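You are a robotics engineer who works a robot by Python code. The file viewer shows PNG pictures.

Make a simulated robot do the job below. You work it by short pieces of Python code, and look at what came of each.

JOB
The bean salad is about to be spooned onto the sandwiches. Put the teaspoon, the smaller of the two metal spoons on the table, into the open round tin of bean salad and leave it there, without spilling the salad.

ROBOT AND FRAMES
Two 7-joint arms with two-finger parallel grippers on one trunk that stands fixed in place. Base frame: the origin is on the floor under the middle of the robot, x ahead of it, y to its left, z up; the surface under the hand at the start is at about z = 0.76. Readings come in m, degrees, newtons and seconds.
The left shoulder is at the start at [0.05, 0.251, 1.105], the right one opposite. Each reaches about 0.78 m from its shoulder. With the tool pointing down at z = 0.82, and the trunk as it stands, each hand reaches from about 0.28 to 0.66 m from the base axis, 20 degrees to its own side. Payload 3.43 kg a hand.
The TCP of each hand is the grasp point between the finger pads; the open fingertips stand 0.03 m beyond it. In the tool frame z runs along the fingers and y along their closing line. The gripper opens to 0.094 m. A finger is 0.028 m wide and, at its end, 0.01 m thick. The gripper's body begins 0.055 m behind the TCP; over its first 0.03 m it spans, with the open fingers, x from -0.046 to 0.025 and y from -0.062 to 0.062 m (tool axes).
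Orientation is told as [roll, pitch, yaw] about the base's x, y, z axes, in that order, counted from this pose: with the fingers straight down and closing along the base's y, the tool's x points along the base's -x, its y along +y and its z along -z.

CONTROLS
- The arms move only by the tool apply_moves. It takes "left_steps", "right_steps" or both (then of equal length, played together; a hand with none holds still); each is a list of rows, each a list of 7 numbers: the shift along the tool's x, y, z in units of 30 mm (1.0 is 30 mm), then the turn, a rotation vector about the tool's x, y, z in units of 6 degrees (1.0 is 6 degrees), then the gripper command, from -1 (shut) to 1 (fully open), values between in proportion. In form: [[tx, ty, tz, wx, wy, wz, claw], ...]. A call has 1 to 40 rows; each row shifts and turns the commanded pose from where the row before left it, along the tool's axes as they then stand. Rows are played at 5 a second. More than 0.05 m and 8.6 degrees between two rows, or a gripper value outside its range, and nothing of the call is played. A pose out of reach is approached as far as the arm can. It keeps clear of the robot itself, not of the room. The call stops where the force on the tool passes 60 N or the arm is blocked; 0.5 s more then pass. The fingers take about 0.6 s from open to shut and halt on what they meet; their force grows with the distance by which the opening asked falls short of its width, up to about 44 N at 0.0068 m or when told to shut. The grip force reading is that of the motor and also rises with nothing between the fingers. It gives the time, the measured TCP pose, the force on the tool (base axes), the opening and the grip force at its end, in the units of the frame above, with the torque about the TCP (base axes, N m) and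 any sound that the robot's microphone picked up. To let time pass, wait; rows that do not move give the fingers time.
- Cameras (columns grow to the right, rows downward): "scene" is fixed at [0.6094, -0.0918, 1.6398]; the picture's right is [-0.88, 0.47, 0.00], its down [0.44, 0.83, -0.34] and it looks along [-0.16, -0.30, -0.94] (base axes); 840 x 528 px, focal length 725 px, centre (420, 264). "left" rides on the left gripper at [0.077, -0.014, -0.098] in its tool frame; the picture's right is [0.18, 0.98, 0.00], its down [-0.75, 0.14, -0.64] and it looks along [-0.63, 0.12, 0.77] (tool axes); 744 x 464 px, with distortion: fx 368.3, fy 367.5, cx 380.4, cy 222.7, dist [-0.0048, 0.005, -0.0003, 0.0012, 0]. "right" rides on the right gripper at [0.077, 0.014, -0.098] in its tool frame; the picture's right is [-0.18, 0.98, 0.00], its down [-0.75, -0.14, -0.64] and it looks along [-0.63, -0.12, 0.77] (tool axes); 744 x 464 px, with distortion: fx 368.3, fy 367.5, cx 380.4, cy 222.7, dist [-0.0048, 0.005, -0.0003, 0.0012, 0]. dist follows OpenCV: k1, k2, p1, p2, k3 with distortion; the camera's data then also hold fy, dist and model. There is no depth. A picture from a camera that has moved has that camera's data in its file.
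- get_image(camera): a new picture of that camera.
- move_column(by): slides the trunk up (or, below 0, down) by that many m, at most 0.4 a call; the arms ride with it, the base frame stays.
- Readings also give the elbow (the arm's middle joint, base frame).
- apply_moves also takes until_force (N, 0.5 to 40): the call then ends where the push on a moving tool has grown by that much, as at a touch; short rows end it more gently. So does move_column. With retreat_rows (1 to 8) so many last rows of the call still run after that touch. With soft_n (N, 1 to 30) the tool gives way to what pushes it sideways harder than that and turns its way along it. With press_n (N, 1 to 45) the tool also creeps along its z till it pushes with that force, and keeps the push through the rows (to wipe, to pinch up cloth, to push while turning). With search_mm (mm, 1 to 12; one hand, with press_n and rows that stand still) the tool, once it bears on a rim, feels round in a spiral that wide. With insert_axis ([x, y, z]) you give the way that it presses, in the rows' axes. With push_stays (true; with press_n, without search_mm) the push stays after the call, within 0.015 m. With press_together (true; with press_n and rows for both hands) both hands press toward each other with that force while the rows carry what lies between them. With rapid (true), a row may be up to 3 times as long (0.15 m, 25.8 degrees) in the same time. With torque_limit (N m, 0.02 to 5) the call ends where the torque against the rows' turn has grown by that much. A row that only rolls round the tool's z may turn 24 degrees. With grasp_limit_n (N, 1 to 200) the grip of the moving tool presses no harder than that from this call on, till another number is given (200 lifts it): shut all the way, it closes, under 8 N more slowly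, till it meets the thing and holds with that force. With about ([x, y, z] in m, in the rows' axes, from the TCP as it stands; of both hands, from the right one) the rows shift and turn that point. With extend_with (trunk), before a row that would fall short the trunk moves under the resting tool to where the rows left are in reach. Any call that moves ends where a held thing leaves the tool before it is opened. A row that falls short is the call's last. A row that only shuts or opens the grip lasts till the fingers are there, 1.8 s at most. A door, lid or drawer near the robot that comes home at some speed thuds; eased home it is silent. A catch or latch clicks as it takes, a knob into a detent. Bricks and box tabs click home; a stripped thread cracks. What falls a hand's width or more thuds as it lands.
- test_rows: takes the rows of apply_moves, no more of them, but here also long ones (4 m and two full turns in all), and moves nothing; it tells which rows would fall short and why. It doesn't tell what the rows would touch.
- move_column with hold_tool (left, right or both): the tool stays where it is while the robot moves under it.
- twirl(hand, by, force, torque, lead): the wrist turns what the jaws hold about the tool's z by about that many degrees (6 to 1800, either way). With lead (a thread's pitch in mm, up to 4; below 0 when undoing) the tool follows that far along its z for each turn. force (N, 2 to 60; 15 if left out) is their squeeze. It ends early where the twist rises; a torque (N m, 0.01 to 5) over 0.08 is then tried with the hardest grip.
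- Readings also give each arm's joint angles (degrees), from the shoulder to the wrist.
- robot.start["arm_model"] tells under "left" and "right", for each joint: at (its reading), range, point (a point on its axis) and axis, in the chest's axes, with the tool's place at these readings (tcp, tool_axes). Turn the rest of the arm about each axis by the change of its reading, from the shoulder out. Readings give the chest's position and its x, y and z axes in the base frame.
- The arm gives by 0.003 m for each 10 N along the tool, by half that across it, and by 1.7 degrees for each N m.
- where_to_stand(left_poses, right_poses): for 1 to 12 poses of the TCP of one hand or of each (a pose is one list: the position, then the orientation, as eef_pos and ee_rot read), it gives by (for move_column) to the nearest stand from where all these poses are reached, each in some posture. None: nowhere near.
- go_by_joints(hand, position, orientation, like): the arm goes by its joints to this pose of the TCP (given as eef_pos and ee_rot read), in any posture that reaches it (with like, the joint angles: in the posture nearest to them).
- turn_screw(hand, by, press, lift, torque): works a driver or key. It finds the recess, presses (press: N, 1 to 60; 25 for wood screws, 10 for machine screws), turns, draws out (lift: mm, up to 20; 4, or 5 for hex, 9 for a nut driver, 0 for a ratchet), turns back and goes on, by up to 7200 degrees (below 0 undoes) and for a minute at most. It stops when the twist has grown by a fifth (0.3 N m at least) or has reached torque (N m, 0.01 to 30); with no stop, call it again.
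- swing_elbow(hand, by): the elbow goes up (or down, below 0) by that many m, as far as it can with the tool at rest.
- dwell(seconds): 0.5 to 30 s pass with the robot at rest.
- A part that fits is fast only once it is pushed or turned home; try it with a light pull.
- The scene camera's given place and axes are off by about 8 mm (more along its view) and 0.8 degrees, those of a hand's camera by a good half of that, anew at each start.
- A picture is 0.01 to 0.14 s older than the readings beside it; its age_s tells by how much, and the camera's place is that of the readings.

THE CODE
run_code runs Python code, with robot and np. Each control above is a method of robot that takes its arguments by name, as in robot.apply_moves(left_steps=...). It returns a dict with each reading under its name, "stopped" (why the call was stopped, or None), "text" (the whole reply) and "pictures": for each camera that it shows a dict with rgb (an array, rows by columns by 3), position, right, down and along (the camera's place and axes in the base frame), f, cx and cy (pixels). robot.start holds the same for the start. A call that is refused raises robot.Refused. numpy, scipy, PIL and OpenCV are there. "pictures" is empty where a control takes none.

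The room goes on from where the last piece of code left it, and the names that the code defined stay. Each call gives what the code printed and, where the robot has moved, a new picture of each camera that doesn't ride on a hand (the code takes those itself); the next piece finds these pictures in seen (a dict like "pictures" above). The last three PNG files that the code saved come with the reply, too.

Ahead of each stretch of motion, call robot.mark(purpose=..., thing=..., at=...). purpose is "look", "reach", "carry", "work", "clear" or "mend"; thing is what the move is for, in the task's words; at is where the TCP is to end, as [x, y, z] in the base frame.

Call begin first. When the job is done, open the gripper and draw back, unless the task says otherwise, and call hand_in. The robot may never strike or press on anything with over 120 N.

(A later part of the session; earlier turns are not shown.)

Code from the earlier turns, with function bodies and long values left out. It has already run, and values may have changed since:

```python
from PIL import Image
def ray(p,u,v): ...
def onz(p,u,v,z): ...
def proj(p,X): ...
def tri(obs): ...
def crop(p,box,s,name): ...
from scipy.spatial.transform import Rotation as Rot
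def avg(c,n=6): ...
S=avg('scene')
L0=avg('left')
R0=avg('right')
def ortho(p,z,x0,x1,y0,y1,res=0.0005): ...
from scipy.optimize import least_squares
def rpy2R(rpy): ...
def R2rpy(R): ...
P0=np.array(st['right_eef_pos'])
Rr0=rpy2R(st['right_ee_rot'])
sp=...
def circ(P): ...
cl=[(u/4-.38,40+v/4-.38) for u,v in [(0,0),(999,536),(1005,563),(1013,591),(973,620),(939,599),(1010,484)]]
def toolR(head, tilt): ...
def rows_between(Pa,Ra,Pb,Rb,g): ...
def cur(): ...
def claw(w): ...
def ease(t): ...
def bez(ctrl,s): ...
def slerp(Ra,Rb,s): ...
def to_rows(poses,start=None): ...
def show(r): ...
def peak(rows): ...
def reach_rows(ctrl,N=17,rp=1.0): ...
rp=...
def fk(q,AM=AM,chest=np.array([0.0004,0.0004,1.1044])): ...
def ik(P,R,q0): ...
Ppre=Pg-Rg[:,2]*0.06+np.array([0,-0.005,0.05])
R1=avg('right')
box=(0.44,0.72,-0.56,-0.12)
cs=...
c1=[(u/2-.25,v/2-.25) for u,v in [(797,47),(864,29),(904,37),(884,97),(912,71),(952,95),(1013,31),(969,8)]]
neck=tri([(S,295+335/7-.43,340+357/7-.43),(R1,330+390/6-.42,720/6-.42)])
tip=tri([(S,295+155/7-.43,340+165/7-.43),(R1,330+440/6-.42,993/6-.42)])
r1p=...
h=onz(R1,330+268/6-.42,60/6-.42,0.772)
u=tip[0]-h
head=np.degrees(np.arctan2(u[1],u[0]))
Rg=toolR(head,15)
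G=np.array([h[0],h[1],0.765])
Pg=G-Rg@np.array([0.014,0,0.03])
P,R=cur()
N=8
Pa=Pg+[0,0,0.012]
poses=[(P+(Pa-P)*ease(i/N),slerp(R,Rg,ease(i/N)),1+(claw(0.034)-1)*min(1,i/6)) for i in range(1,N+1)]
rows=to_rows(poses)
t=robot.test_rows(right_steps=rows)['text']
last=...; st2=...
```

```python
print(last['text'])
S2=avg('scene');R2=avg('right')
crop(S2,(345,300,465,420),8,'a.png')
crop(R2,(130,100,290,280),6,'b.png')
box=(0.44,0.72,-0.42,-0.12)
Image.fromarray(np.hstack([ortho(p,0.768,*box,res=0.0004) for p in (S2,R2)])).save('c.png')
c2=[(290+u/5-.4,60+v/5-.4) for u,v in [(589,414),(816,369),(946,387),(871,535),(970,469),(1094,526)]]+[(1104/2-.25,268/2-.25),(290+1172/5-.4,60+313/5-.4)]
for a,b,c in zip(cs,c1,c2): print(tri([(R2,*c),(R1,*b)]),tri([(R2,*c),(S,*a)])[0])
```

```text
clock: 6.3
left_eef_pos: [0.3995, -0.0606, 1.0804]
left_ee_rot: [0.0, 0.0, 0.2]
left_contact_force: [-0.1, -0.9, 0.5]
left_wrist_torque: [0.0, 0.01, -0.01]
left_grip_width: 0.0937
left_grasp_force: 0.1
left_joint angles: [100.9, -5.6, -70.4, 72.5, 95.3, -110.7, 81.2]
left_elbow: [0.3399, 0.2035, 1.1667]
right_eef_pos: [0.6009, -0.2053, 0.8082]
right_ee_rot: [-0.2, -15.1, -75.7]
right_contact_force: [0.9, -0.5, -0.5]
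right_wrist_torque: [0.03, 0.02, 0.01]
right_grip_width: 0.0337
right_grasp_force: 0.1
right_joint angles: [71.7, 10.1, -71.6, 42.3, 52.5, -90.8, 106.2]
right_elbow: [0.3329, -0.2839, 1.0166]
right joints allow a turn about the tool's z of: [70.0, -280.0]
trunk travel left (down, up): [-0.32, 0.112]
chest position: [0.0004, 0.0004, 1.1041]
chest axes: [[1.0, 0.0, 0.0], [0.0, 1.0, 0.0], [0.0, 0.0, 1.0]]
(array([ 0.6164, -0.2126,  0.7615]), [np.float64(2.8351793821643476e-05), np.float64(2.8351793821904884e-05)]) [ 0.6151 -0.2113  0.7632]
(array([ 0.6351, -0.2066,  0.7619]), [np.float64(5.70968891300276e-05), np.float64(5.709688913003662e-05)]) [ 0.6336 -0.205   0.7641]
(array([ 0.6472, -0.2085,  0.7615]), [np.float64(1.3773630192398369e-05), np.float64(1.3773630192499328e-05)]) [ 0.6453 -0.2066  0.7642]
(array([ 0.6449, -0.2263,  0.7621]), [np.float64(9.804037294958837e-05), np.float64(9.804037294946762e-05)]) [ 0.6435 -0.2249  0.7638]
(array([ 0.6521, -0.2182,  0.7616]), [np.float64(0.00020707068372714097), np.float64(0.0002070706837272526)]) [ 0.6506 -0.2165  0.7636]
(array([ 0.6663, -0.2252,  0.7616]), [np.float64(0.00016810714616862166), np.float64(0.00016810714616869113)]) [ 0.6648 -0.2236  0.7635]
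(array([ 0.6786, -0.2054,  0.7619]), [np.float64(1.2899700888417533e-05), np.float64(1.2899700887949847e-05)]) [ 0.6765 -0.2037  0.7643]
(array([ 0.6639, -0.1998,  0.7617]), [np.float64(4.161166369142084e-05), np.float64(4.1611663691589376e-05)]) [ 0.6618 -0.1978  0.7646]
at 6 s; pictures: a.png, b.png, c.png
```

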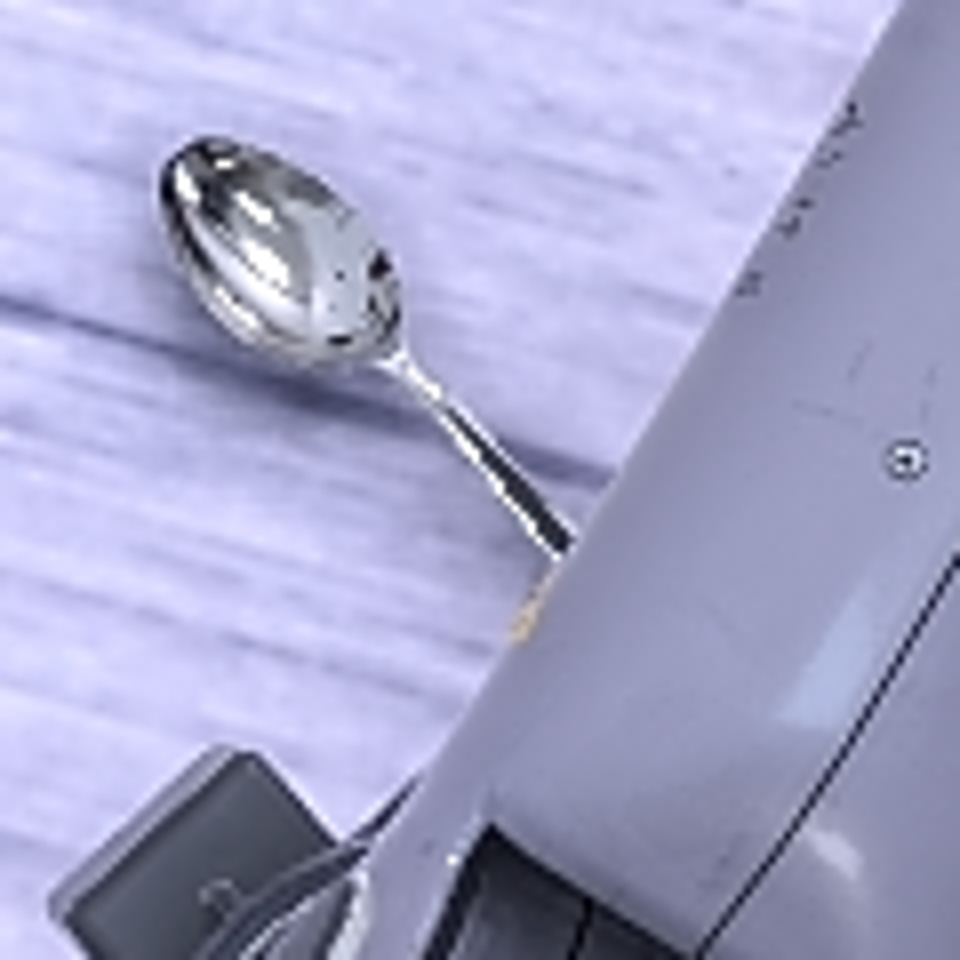

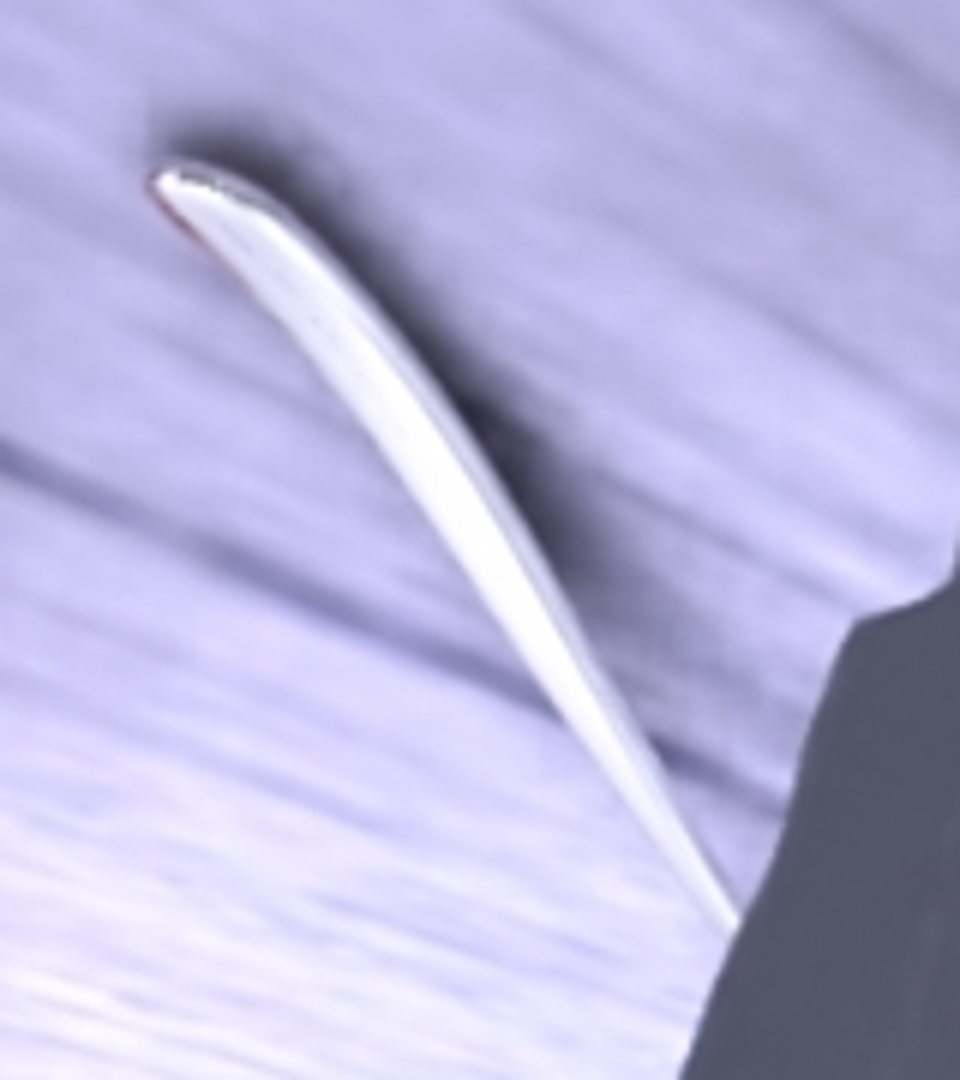

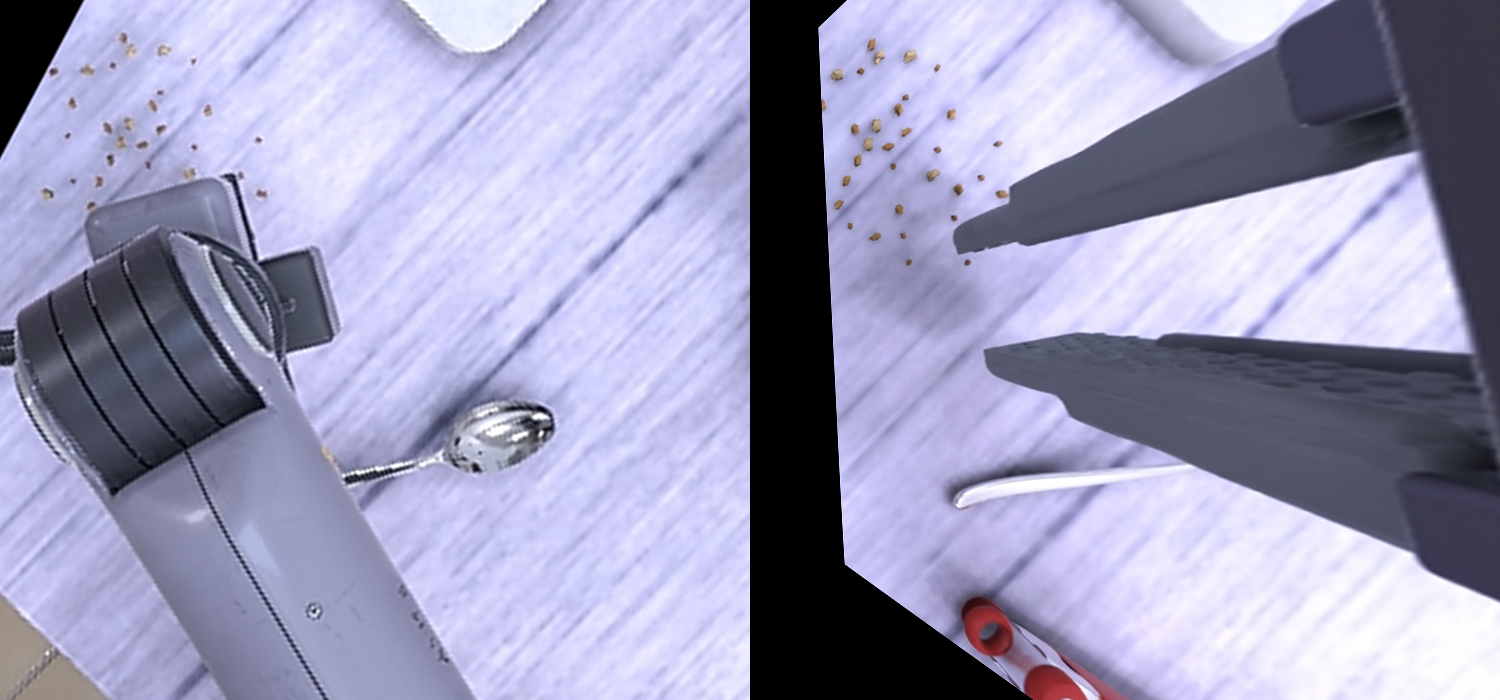

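```python
def corr(p,x):
    q=dict(p);M=np.c_[p['right'],p['down'],p['along']]
    U,_,V=np.linalg.svd(M);M=U@V
    q['position']=np.array(p['position'])+M@x[:3];M2=M@Rot.from_rotvec(x[3:6]).as_matrix()
    q['right'],q['down'],q['along']=M2.T;return q
views={'S':(S,0),'R0':(R0,1),'R1':(R1,1),'R2':(R2,1),'L0':(L0,2)}
h2=lambda u,v:(u/2-.25,v/2-.25)
feats=[dict(S=a,R1=b,R2=c) for a,b,c in zip(cs,c1,c2)]
feats[2]['L0']=cl[5]
sc=lambda u,v:(295+u/7-.43,340+v/7-.43)
feats+= [dict(S=sc(588,812),L0=cl[1],R2=h2(833,188)),dict(S=sc(537,857),L0=cl[2],R2=h2(894,179)),dict(S=sc(485,902),L0=cl[3],R2=h2(953,172)),dict(S=sc(366,868),L0=cl[4],R2=h2(1003,236))]
ncr=len(feats)
feats+=[dict(S=h2(975,350),R0=(100+731/3-.33,100+67/3-.33),R1=h2(161,511),R2=h2(45,721)),
        dict(S=h2(955,740),L0=(829/4-.38,40+84/4-.38),R1=h2(235,100),R2=h2(25,400)),
        dict(S=(225+660/7-.43,165+350/7-.43),R1=(270+340/8-.44,230+412/8-.44),R0=(295+322/6-.42,240+272/6-.42)),
        dict(S=h2(1077,369),R0=(378,60))]
X0=np.array([tri([(views[k][0],*uv) for k,uv in f.items()])[0] for f in feats])
P2,Rr2=np.array(st2['right_eef_pos']),rpy2R(st2['right_ee_rot'])
tips=[('R0',P0,Rr0,(1,-0.047),(249.67,166)),('R0',P0,Rr0,(-1,-0.047),(274.67,218)),('R0',P0,Rr0,(1,0.047),(499.67,122.3)),('R0',P0,Rr0,(-1,0.047),(499,186)),
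      ('R2',P2,Rr2,(1,-0.01685),(323.2,152.6)),('R2',P2,Rr2,(-1,-0.01685),(341.4,207.2)),('R2',P2,Rr2,(1,0.01685),(416.6,136))]
def res(x):
    C=x[:18].reshape(3,6);fg=x[18:21];zt=x[21];X=x[22:].reshape(-1,3);r=[]
    V={k:corr(p,C[i]) for k,(p,i) in views.items()}
    for j,(f,Xi) in enumerate(zip(feats,X)):
        for k,uv in f.items(): r+=list((proj(V[k],Xi)[0]-uv)/(0.5 if j<ncr else 0.8))
    for k,P,R,(sx,y),uv in tips: r+=list((proj(V[k],P+R@np.array([sx*(0.014+fg[0]),y+np.sign(y)*fg[1],0.03+fg[2]]))[0]-uv)/1.0)
    r+=list(C[0,:3]/0.007)+list(C[0,3:]/0.011)+list(C[1:,:3].ravel()/0.0035)+list(C[1:,3:].ravel()/0.007)+list(fg/0.0007)+list((X[:ncr,2]-zt)/0.0004)
    return np.array(r)
sol=least_squares(res,np.r_[np.zeros(21),0.763,X0.ravel()],x_scale=0.001)
C=sol.x[:18].reshape(3,6);cov=np.linalg.inv(sol.jac.T@sol.jac)
print(sol.cost,len(sol.fun),C,sol.x[18:22],np.sqrt(cov[21,21]));print(sol.x[22:].reshape(-1,3)[ncr:])
Sc=corr(S2,C[0]);R2c=corr(R2,C[1]);R1c=corr(R1,C[1]);R0c=corr(R0,C[1]);L0c=corr(L0,C[2])
oneck=tri([(Sc,*sc(335,357)),(R1c,330+390/6-.42,720/6-.42)])[0];otip=tri([(Sc,*sc(155,165)),(R1c,330+440/6-.42,993/6-.42)])[0]
print('old',oneck,otip,onz(Sc,*sc(707,772),sol.x[21]+0.004))
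s2=lambda u,v:(345+u/8-.44,300+v/8-.44)
tipn=onz(Sc,*s2(180,148),otip[2]);neckn=onz(Sc,*s2(395,360),oneck[2]);midn=onz(Sc,*s2(565,548),oneck[2]-0.003)
print('new',tipn,neckn,midn)
r2=lambda u,v:(130+u/6-.42,100+v/6-.42)
for z in (0.762,0.765,0.768): print('end',onz(R2c,*r2(182,168),z))
print('ring',tri([(Sc,*h2(949,766)),(R1c,*h2(270,36)),(R2c,*h2(78,300)),(L0c,897/4-.38,40+110/4-.38)]))
for z in (0.795,0.8): print(z,[circ(np.array([onz(p,u,v,z) for u,v in pts])) for p,pts in ((Sc,sp),(R0c,rp),(R1c,r1p))])
L2=avg('left');crop(L2,(0,40,330,260),4,'c.png')
```

```text
34.44013177412087 147 [[-0.0054  0.0025  0.0002  0.0004  0.0052  0.009 ]
 [ 0.0003 -0.0016  0.001   0.0011  0.0029 -0.0007]
 [ 0.0025  0.0014  0.004   0.0005  0.0091 -0.0017]] [-0.0002  0.0009 -0.0002  0.76  ] 0.0010475373707205468
[[ 0.3252 -0.4352  0.7839]
 [ 0.4698 -0.2164  0.7901]
 [ 0.547  -0.4848  0.7905]
 [ 0.2748 -0.3921  0.7828]]
old [ 0.6207 -0.2743  0.7688] [ 0.6326 -0.3193  0.7691] [ 0.5968 -0.1831  0.764 ]
new [ 0.5536 -0.3406  0.7691] [ 0.5399 -0.2949  0.7688] [ 0.5306 -0.2573  0.7658]
end [ 0.5175 -0.2052  0.762 ]
end [ 0.5194 -0.2026  0.765 ]
end [ 0.5213 -0.2     0.768 ]
ring (array([ 0.4782, -0.2062,  0.775 ]), [np.float64(0.00039193528427294757), np.float64(0.0010955980161308446), np.float64(0.00020556514128857736), np.float64(0.0009968596644314204)])
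Traceback (most recent call last):
  File "code13", line 42, in <module>
    for z in (0.795,0.8): print(z,[circ(np.array([onz(p,u,v,z) for u,v in pts])) for p,pts in ((Sc,sp),(R0c,rp),(R1c,r1p))])
                                                                          ^^^
TypeError: 'float' object is not iterable
at 6 s; pictures: none, as the robot has not moved
```

```python
r0p=[(295+u/6-.42,240+v/6-.42) for u,v in [(112,335),(150,255),(240,208),(330,196),(430,210),(520,265),(565,345),(135,410),(200,460),(290,480)]]
for z in (0.795,0.8): print(z,[circ(np.array([onz(p,u,v,z) for u,v in pts])) for p,pts in ((Sc,sp),(R0c,r0p),(R1c,r1p))])
print('foot',circ(np.array([onz(R1c,270+u/8-.44,230+v/8-.44,0.76) for u,v in [(235,180),(330,120),(500,88),(660,115),(770,175)]])))
endn=np.array([0.5185,-0.2037,0.764]);ax=tipn-endn;ax[2]=0;ax/=np.linalg.norm(ax);lat=np.array([-ax[1],ax[0],0])
for u,v in [(185,175),(232,215),(305,290),(365,370),(420,450),(488,550),(555,650),(620,750),(685,850),(738,922)]:
    o,d=ray(R2c,*r2(u,v));X=o+d*((endn-o)@lat)/(d@lat);print(round((X-endn)@ax,4),round(X[2],4))
qn=np.array(last['right_joint angles'])
TIN=np.array([0.569,-0.486,0.798])
for tilt in (5,10,15):
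  for hd in (-50,-65,-80):
    Rf=toolR(hd,tilt-26);dv=np.array([np.cos(np.radians(hd)),np.sin(np.radians(hd)),0])
    Pf=TIN-dv*0.075+[0,0,0.012]-Rf@np.array([0.014,0,0.03])
    q,e=ik(Pf,Rf,qn);q2,e2=ik(Pf+[0,0,0.04],Rf,qn);print(tilt,hd,Pf,np.round(q),round(e,1),np.round(q2),round(e2,1))
L2=avg('left');crop(L2,(0,40,330,260),4,'c.png')
```

```text
0.795 [(array([ 0.5694, -0.4874]), np.float64(0.053034787552450786)), (array([ 0.5716, -0.4865]), np.float64(0.05244479332433316)), (array([ 0.5703, -0.4898]), np.float64(0.056253573196556966))]
0.8 [(array([ 0.5696, -0.4851]), np.float64(0.052720495030359686)), (array([ 0.5655, -0.4847]), np.float64(0.051626476101075645)), (array([ 0.5708, -0.4793]), np.float64(0.05471298935951507))]
foot (array([ 0.5693, -0.4894]), np.float64(0.04233582004054358))
0.0005 0.7639
0.0048 0.7629
0.0124 0.7622
0.0197 0.7629
0.0271 0.764
0.0371 0.7656
0.0477 0.7675
0.0591 0.7697
0.0715 0.7721
0.0822 0.7734
5 -50 [ 0.5361 -0.4468  0.833 ] [  78.   28.  -56.    8.   71. -100.   29.] 2.3 [  81.   29.  -56.    9.   70. -105.   30.] 0.1
5 -65 [ 0.5474 -0.4396  0.833 ] [ 77.  28. -53.   8.  72. -98.  43.] 1.1 [  78.   33.  -53.   18.   74. -104.   49.] 0.0
5 -80 [ 0.5601 -0.4356  0.833 ] [ 76.  30. -51.  12.  74. -95.  59.] 0.0 [  76.   35.  -50.   23.   76. -100.   66.] 0.0
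10 -50 [ 0.5348 -0.4452  0.835 ] [  71.   37.  -56.   31.   74. -100.   41.] 0.0 [  74.   39.  -56.   35.   75. -105.   43.] 0.0
10 -65 [ 0.5465 -0.4377  0.835 ] [ 71.  37. -54.  31.  75. -98.  55.] 0.0 [  74.   39.  -54.   35.   75. -102.   58.] 0.0
10 -80 [ 0.5597 -0.4335  0.835 ] [ 70.  36. -52.  31.  75. -95.  70.] 0.0 [ 73.  38. -52.  35.  75. -99.  73.] 0.0
15 -50 [ 0.5333 -0.4435  0.8368] [ 68.  42. -57.  44.  75. -98.  48.] 0.0 [  72.   44.  -57.   47.   75. -103.   50.] 0.0
15 -65 [ 0.5455 -0.4357  0.8368] [ 68.  41. -56.  42.  74. -96.  62.] 0.0 [  72.   42.  -55.   45.   75. -101.   64.] 0.0
15 -80 [ 0.5594 -0.4313  0.8368] [ 69.  39. -54.  40.  73. -94.  76.] 0.0 [ 72.  40. -54.  43.  74. -98.  78.] 0.0
at 6 s; pictures: c.png
```

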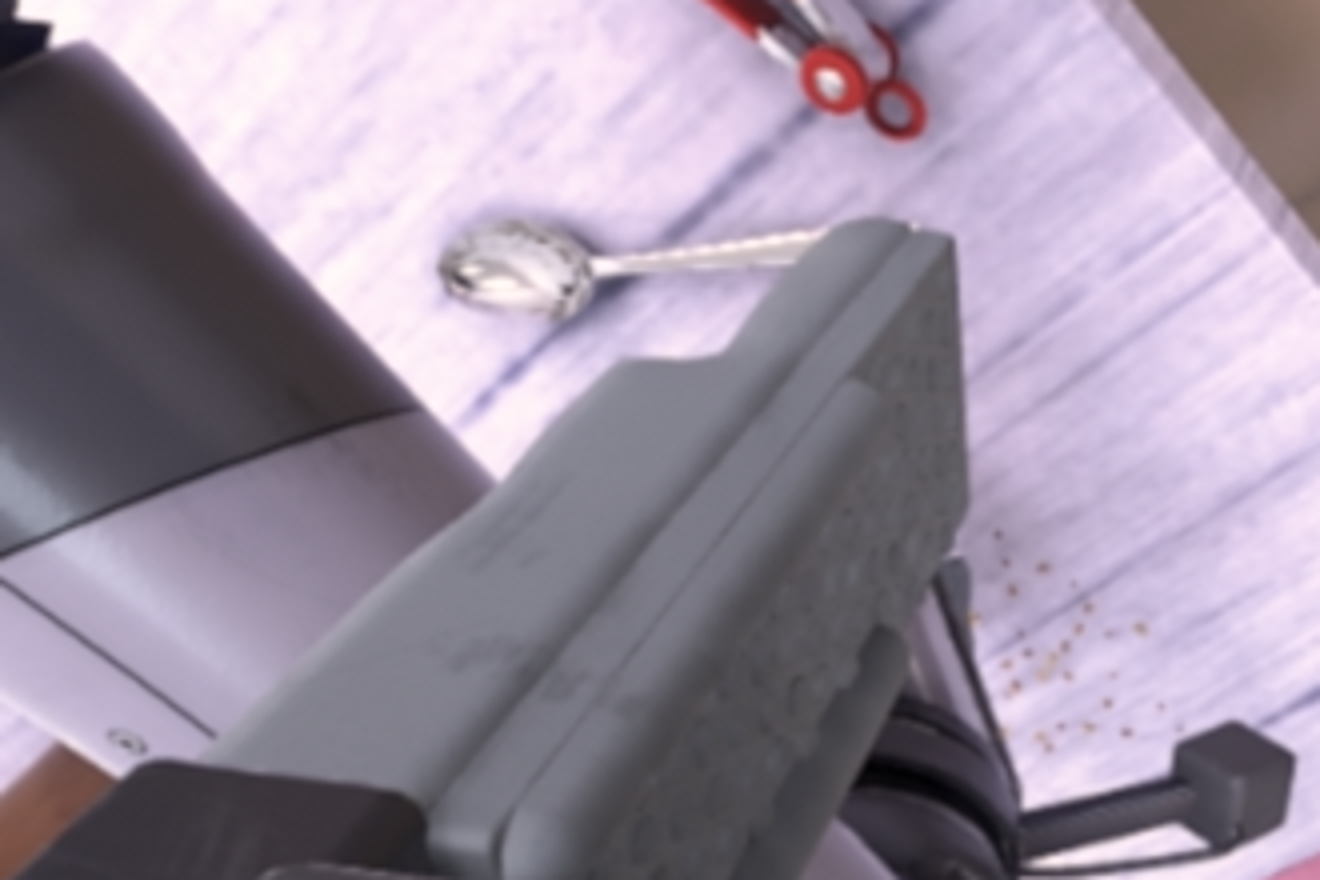

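```python
head=np.degrees(np.arctan2(ax[1],ax[0]))
Rg=toolR(head,9.5)
G=endn+ax*0.029;G[2]=0.76
Pg=G-Rg@np.array([0.014,0,0.03])
P,R=cur();N=7;Pa=Pg+[0,0,0.011]
poses=[(bez([P,P+(Pa-P)*0.4+[0,0,0.014],Pa+[0,0,0.02],Pa],ease(i/N)),slerp(R,Rg,ease(i/N)),claw(0.03)) for i in range(1,N+1)]
rows=to_rows(poses);t=robot.test_rows(right_steps=rows)['text'];print(head,Pa,peak(rows),t)
if 'every row is in reach' in t:
    robot.mark(purpose='reach',thing='teaspoon',at=[float(x) for x in Pg])
    last=robot.apply_moves(right_steps=rows);show(last)
    R3=avg('right');st3=last;R3c=corr(R3,C[1])
    Image.fromarray(R3['rgb']).resize((1488,928),Image.BICUBIC).save('a.png')
    crop(avg('left'),(0,0,330,220),4,'c.png')
```

```text
-75.62313466795312 [ 0.5279 -0.2404  0.8029] (np.float64(0.02138003091045249), np.float64(1.1928325093269696)) every row is in reach
stopped None
clock 8.2
right_eef_pos [0.5314, -0.2403, 0.8027]
right_ee_rot [0.2, -9.3, -75.7]
right_contact_force [0.7, 0.3, 0.4]
right_wrist_torque [-0.02, -0.01, -0.03]
right_grip_width 0.0301
right_grasp_force 0.0
right_joint angles [63.8, 30.4, -68.8, 75.8, 58.2, -95.1, 116.1]
right_elbow [0.29, -0.3875, 0.9959]
left_eef_pos [0.3995, -0.0606, 1.0804]
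chest position [0.0004, 0.0004, 1.1044]
at 8 s; pictures: scene, a.png, c.png
```

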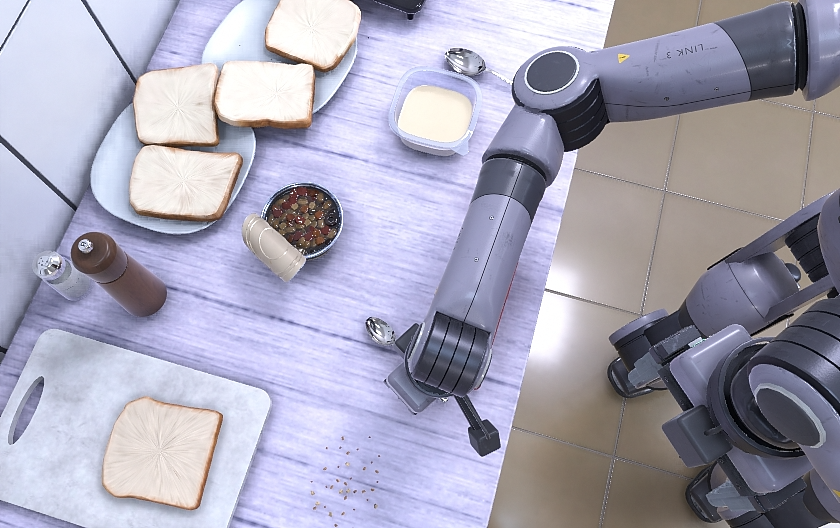

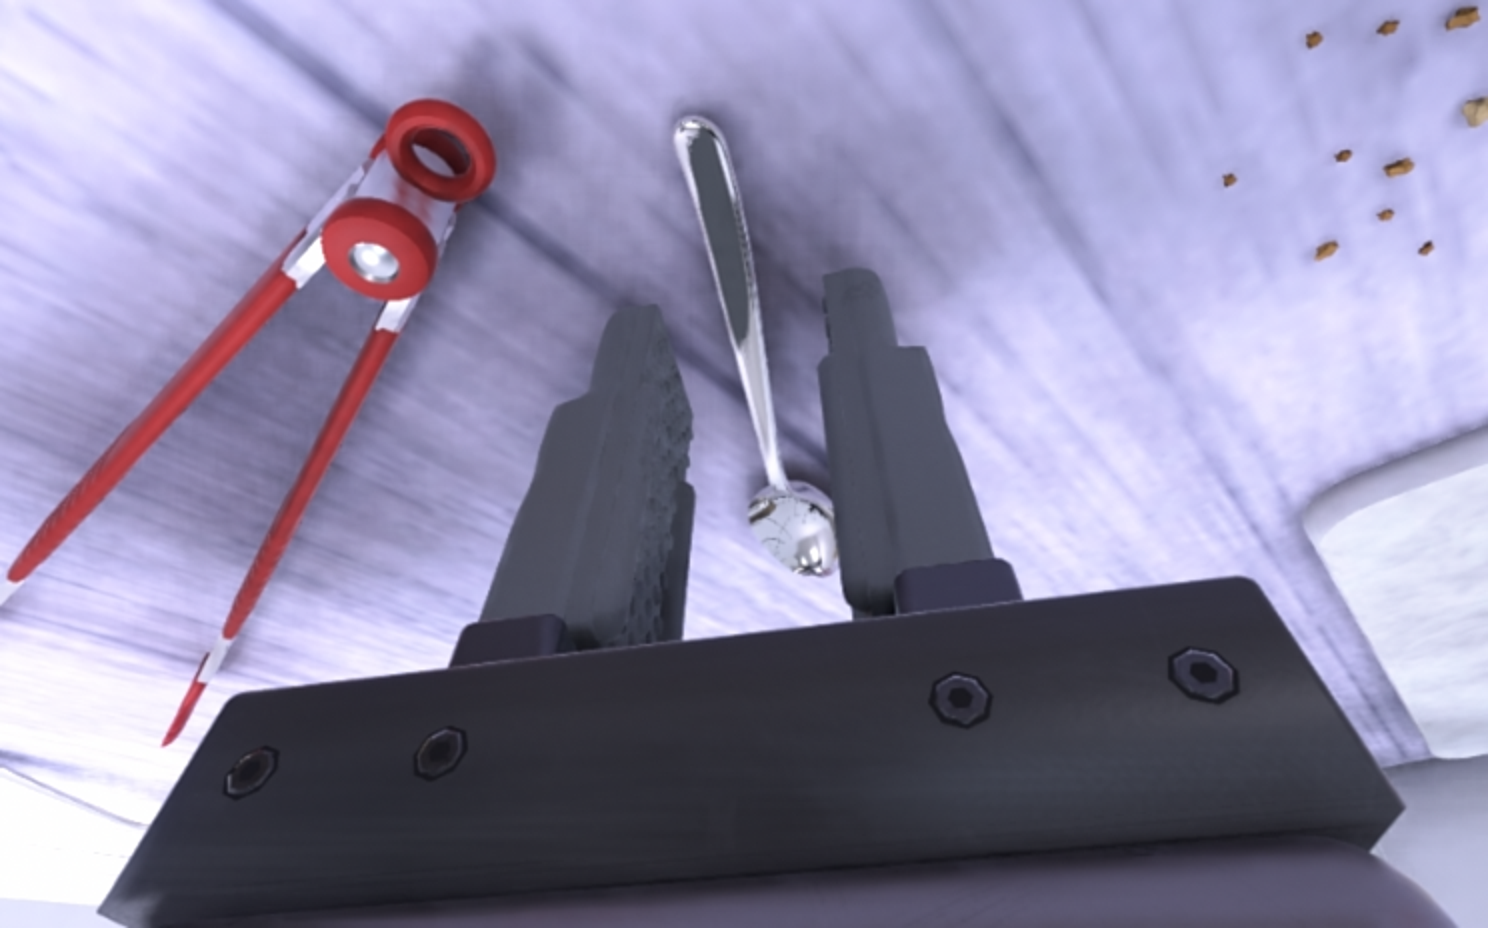

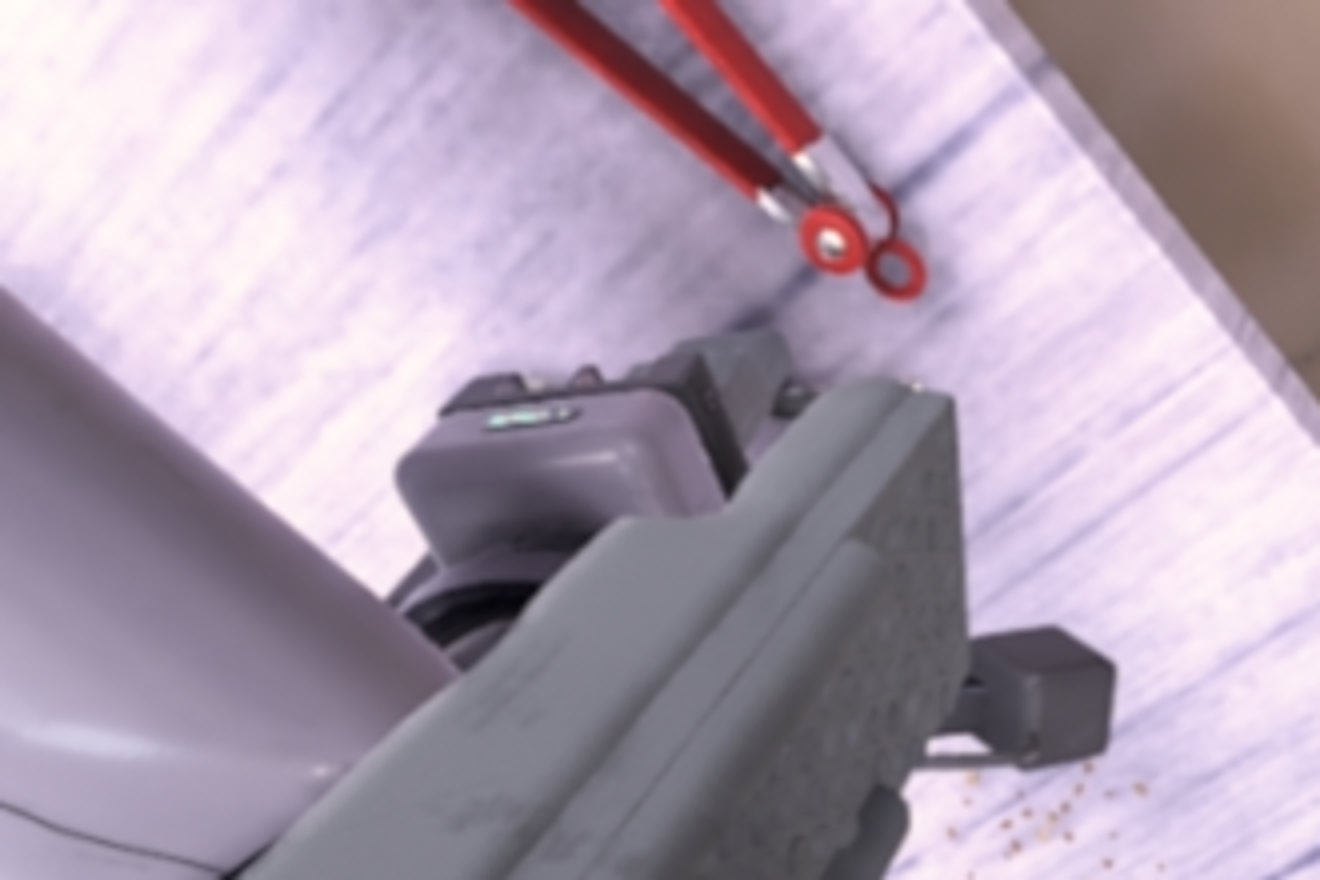

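```python
c3=[h2(*x) for x in [(1229,180),(1343,155),(1398,167),(1326,250),(1385,214),(1426,248)]]
print([round(tri([(R2c,*a),(R3c,*b)])[0][2],4) for a,b in zip(c2,c3)])
P,R=cur()
pts=[onz(R3c,*h2(694,116),0.764),onz(R3c,*h2(728,250),0.7645),onz(R3c,*h2(779,484),0.77),onz(R3c,*h2(815,576),0.769)]
for X in pts: print(X,R.T@(X-P))
dy=float((R.T@(pts[1]-P))[1])
poses=[(P+R[:,1]*dy*min(1,(i+1)/2)+[0,0,-d],R,claw(0.03)) for i,d in enumerate([0.003,0.006,0.008,0.0095,0.0105,0.0115,0.0125,0.0135,0.0145])]
robot.mark(purpose='reach',thing='teaspoon',at=[float(x) for x in P+R[:,1]*dy+[0,0,-0.011]])
last=robot.apply_moves(right_steps=to_rows(poses),until_force=3);show(last);print(last['text'][:300])
P,R=cur();print('corner',P+R@np.array([0.014,0,0.03]))
R4=avg('right');crop(R4,(270,40,500,310),4,'a.png')
```

```text
[np.float64(0.7632), np.float64(0.7631), np.float64(0.7633), np.float64(0.7637), np.float64(0.7629), np.float64(0.7629)]
[ 0.5192 -0.202   0.764 ] [ 0.0458 -0.0025  0.0317]
[ 0.5258 -0.2273  0.7645] [ 0.02   -0.0023  0.0354]
[ 0.5412 -0.2923  0.77  ] [-0.0469 -0.0035  0.0408]
[ 0.5565 -0.3385  0.769 ] [-0.0946 -0.0001  0.0496]
stopped stopped in row 9 (right hand): the force on the tool changed by as much as was asked; the commanded pose now lies on the row's line, as far along as the tool got
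clock 10.4
right_eef_pos [0.5278, -0.2417, 0.7915]
right_ee_rot [0.1, -9.3, -75.7]
right_contact_force [1.1, 0.2, 0.8]
right_wrist_torque [0.03, -0.02, 0.0]
right_grip_width 0.0301
right_grasp_force 0.1
right_joint angles [62.6, 30.4, -69.1, 75.6, 57.4, -93.9, 116.1]
right_elbow [0.2884, -0.3854, 0.9887]
left_eef_pos [0.3995, -0.0606, 1.0803]
chest position [0.0004, 0.0004, 1.1043]
clock: 10.4
left_eef_pos: [0.3995, -0.0606, 1.0803]
left_ee_rot: [0.0, 0.0, 0.2]
left_contact_force: [-0.5, 0.3, -0.4]
left_wrist_torque: [0.01, -0.01, 0.02]
left_grip_width: 0.0937
left_grasp_force: 0.0
left_joint angles: [100.8, -5.6, -70.4, 72.6, 95.2, -110.7, 81.2]
left_elbow: [0.336, 0.2032, 1.
corner [ 0.5256 -0.233   0.7596]
at 10 s; pictures: scene, a.png
```

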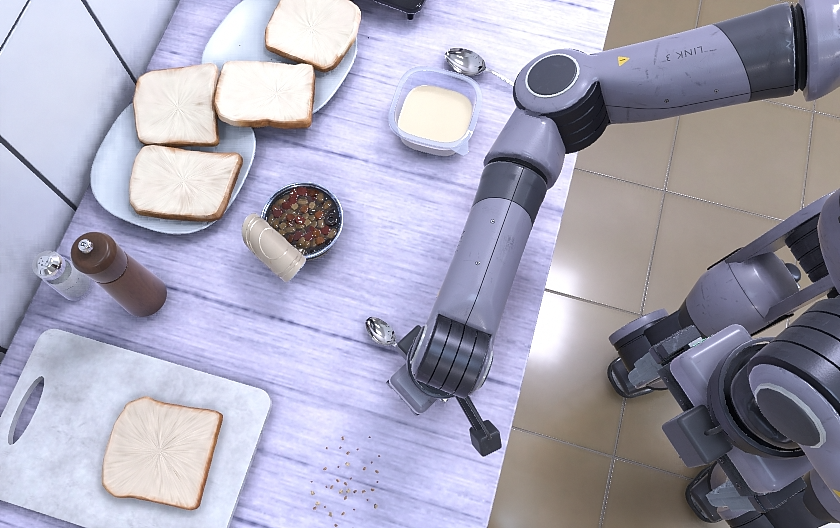

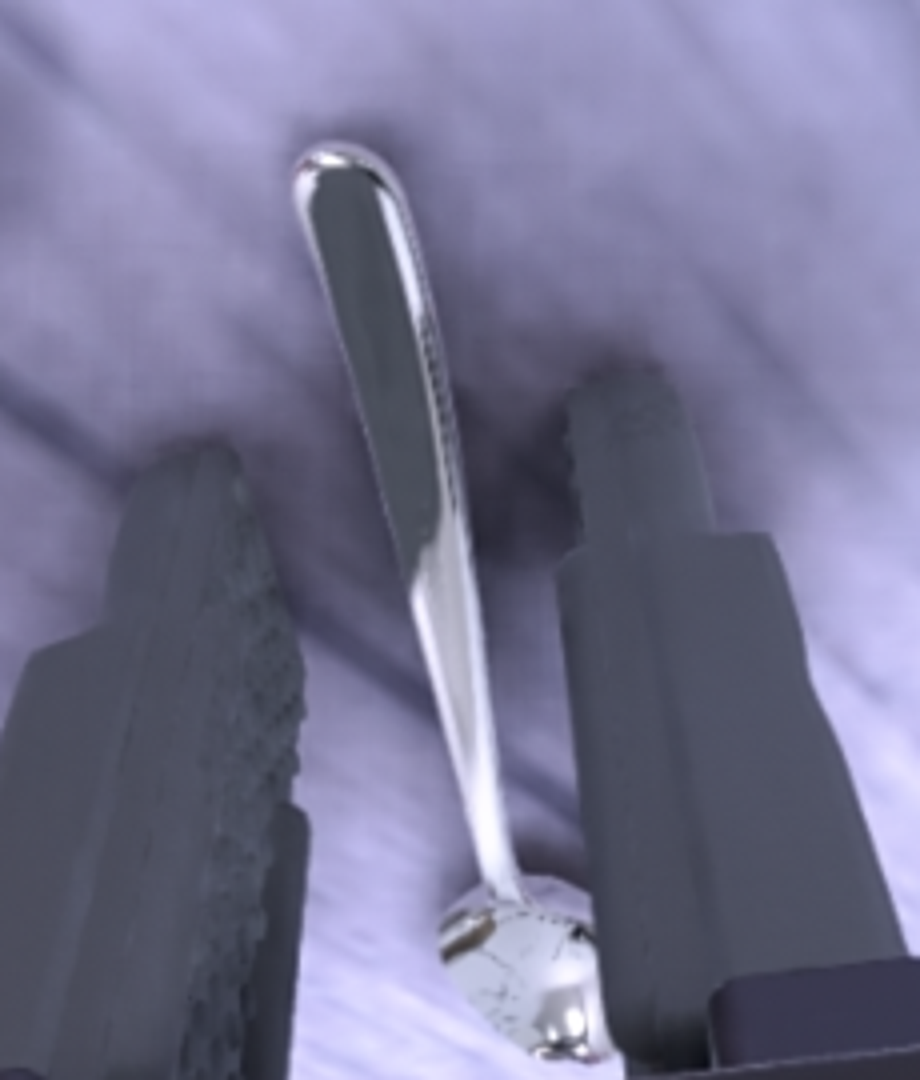

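```python
robot.mark(purpose='reach',thing='teaspoon',at=[float(x) for x in cur()[0]])
last=robot.apply_moves(right_steps=[[0,0,0,0,0,0,-1]],grasp_limit_n=32);show(last)
R5=avg('right');st5=last;crop(R5,(270,40,500,310),4,'a.png')
```

```text
stopped None
clock 11.8
right_eef_pos [0.5277, -0.2417, 0.7915]
right_ee_rot [0.1, -9.3, -75.7]
right_contact_force [0.2, 0.9, -0.3]
right_wrist_torque [-0.02, 0.04, -0.02]
right_grip_width 0.0067
right_grasp_force 35.8
right_joint angles [62.5, 30.5, -69.1, 75.7, 57.4, -93.9, 116.2]
right_elbow [0.2884, -0.3854, 0.9887]
left_eef_pos [0.3995, -0.0606, 1.0804]
chest position [0.0004, 0.0004, 1.1044]
at 12 s; pictures: scene, a.png
```

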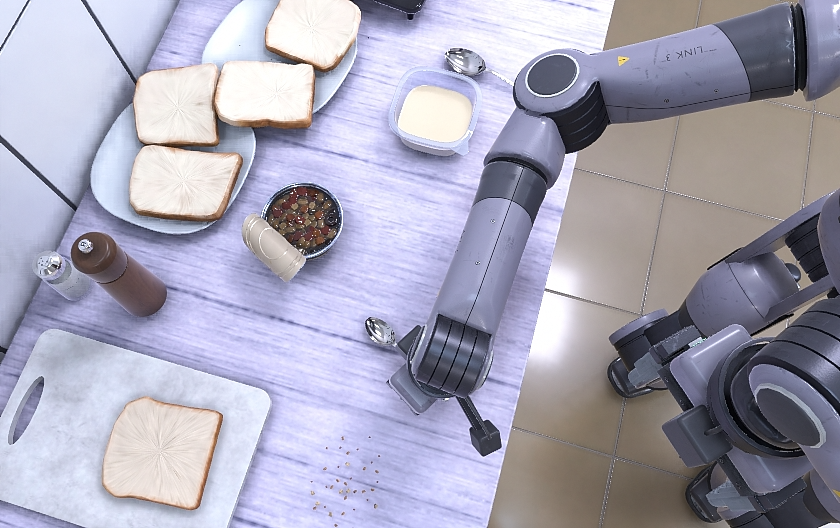

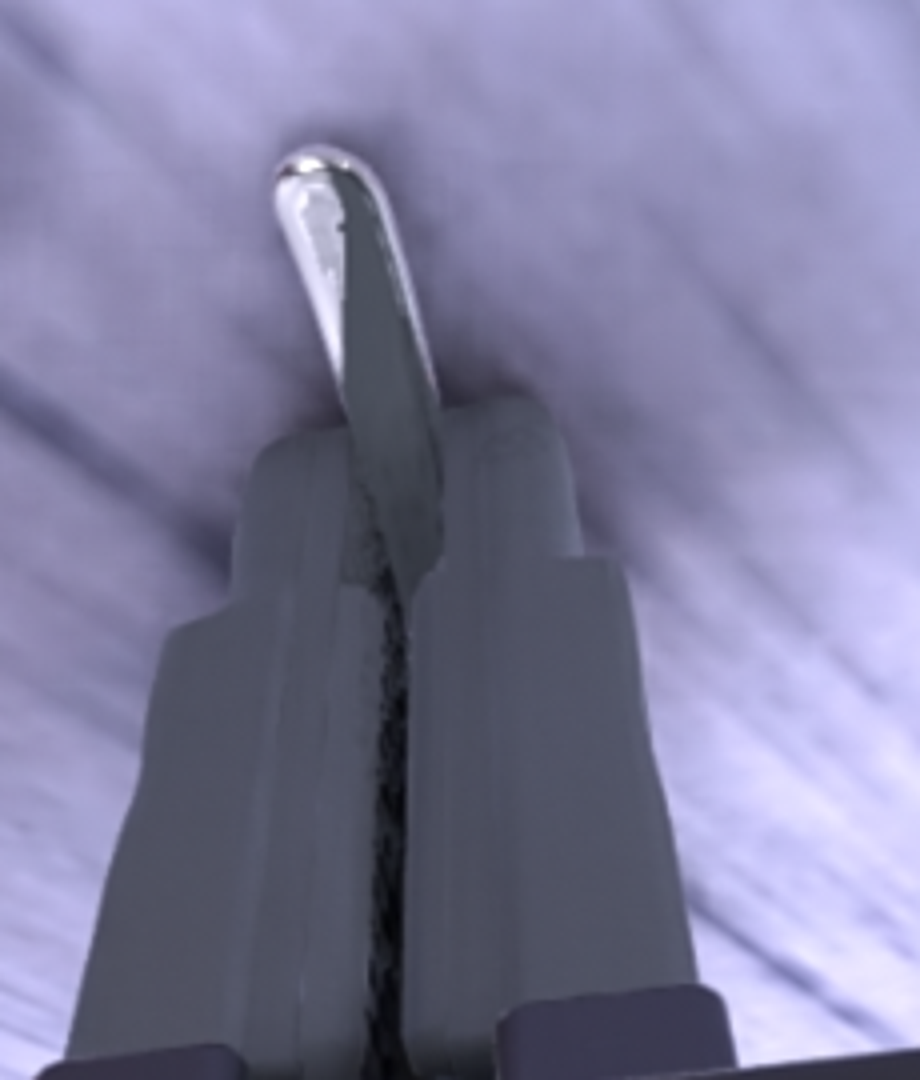

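```python
S5=corr(avg('scene'),C[0]);crop(S5,(345,300,465,420),6,'b.png')
P5,R5r=cur();N=6
Pl=P5+ax*0.025+np.array([-0.008,0,0.06])
poses=[(bez([P5,P5+[0,0,0.04],Pl],ease(i/N)),R5r,-1) for i in range(1,N+1)]
robot.mark(purpose='carry',thing='teaspoon',at=[float(x) for x in Pl])
last=robot.apply_moves(right_steps=to_rows(poses));show(last)
R6=avg('right');st6=last;crop(R6,(220,40,550,330),3,'a.png')
L6=corr(avg('left'),C[2]);crop(L6,(0,0,330,220),4,'c.png')
```

```text
stopped None
clock 13.3
right_eef_pos [0.5251, -0.2641, 0.8521]
right_ee_rot [0.1, -9.3, -75.6]
right_contact_force [0.3, 0.3, -0.6]
right_wrist_torque [0.0, 0.01, 0.03]
right_grip_width 0.0067
right_grasp_force 35.8
right_joint angles [66.6, 34.9, -65.3, 80.7, 60.8, -100.9, 114.6]
right_elbow [0.2834, -0.4062, 1.0081]
left_eef_pos [0.3996, -0.0606, 1.0803]
chest position [0.0004, 0.0004, 1.1044]
at 13 s; pictures: scene, b.png, a.png, c.png
```

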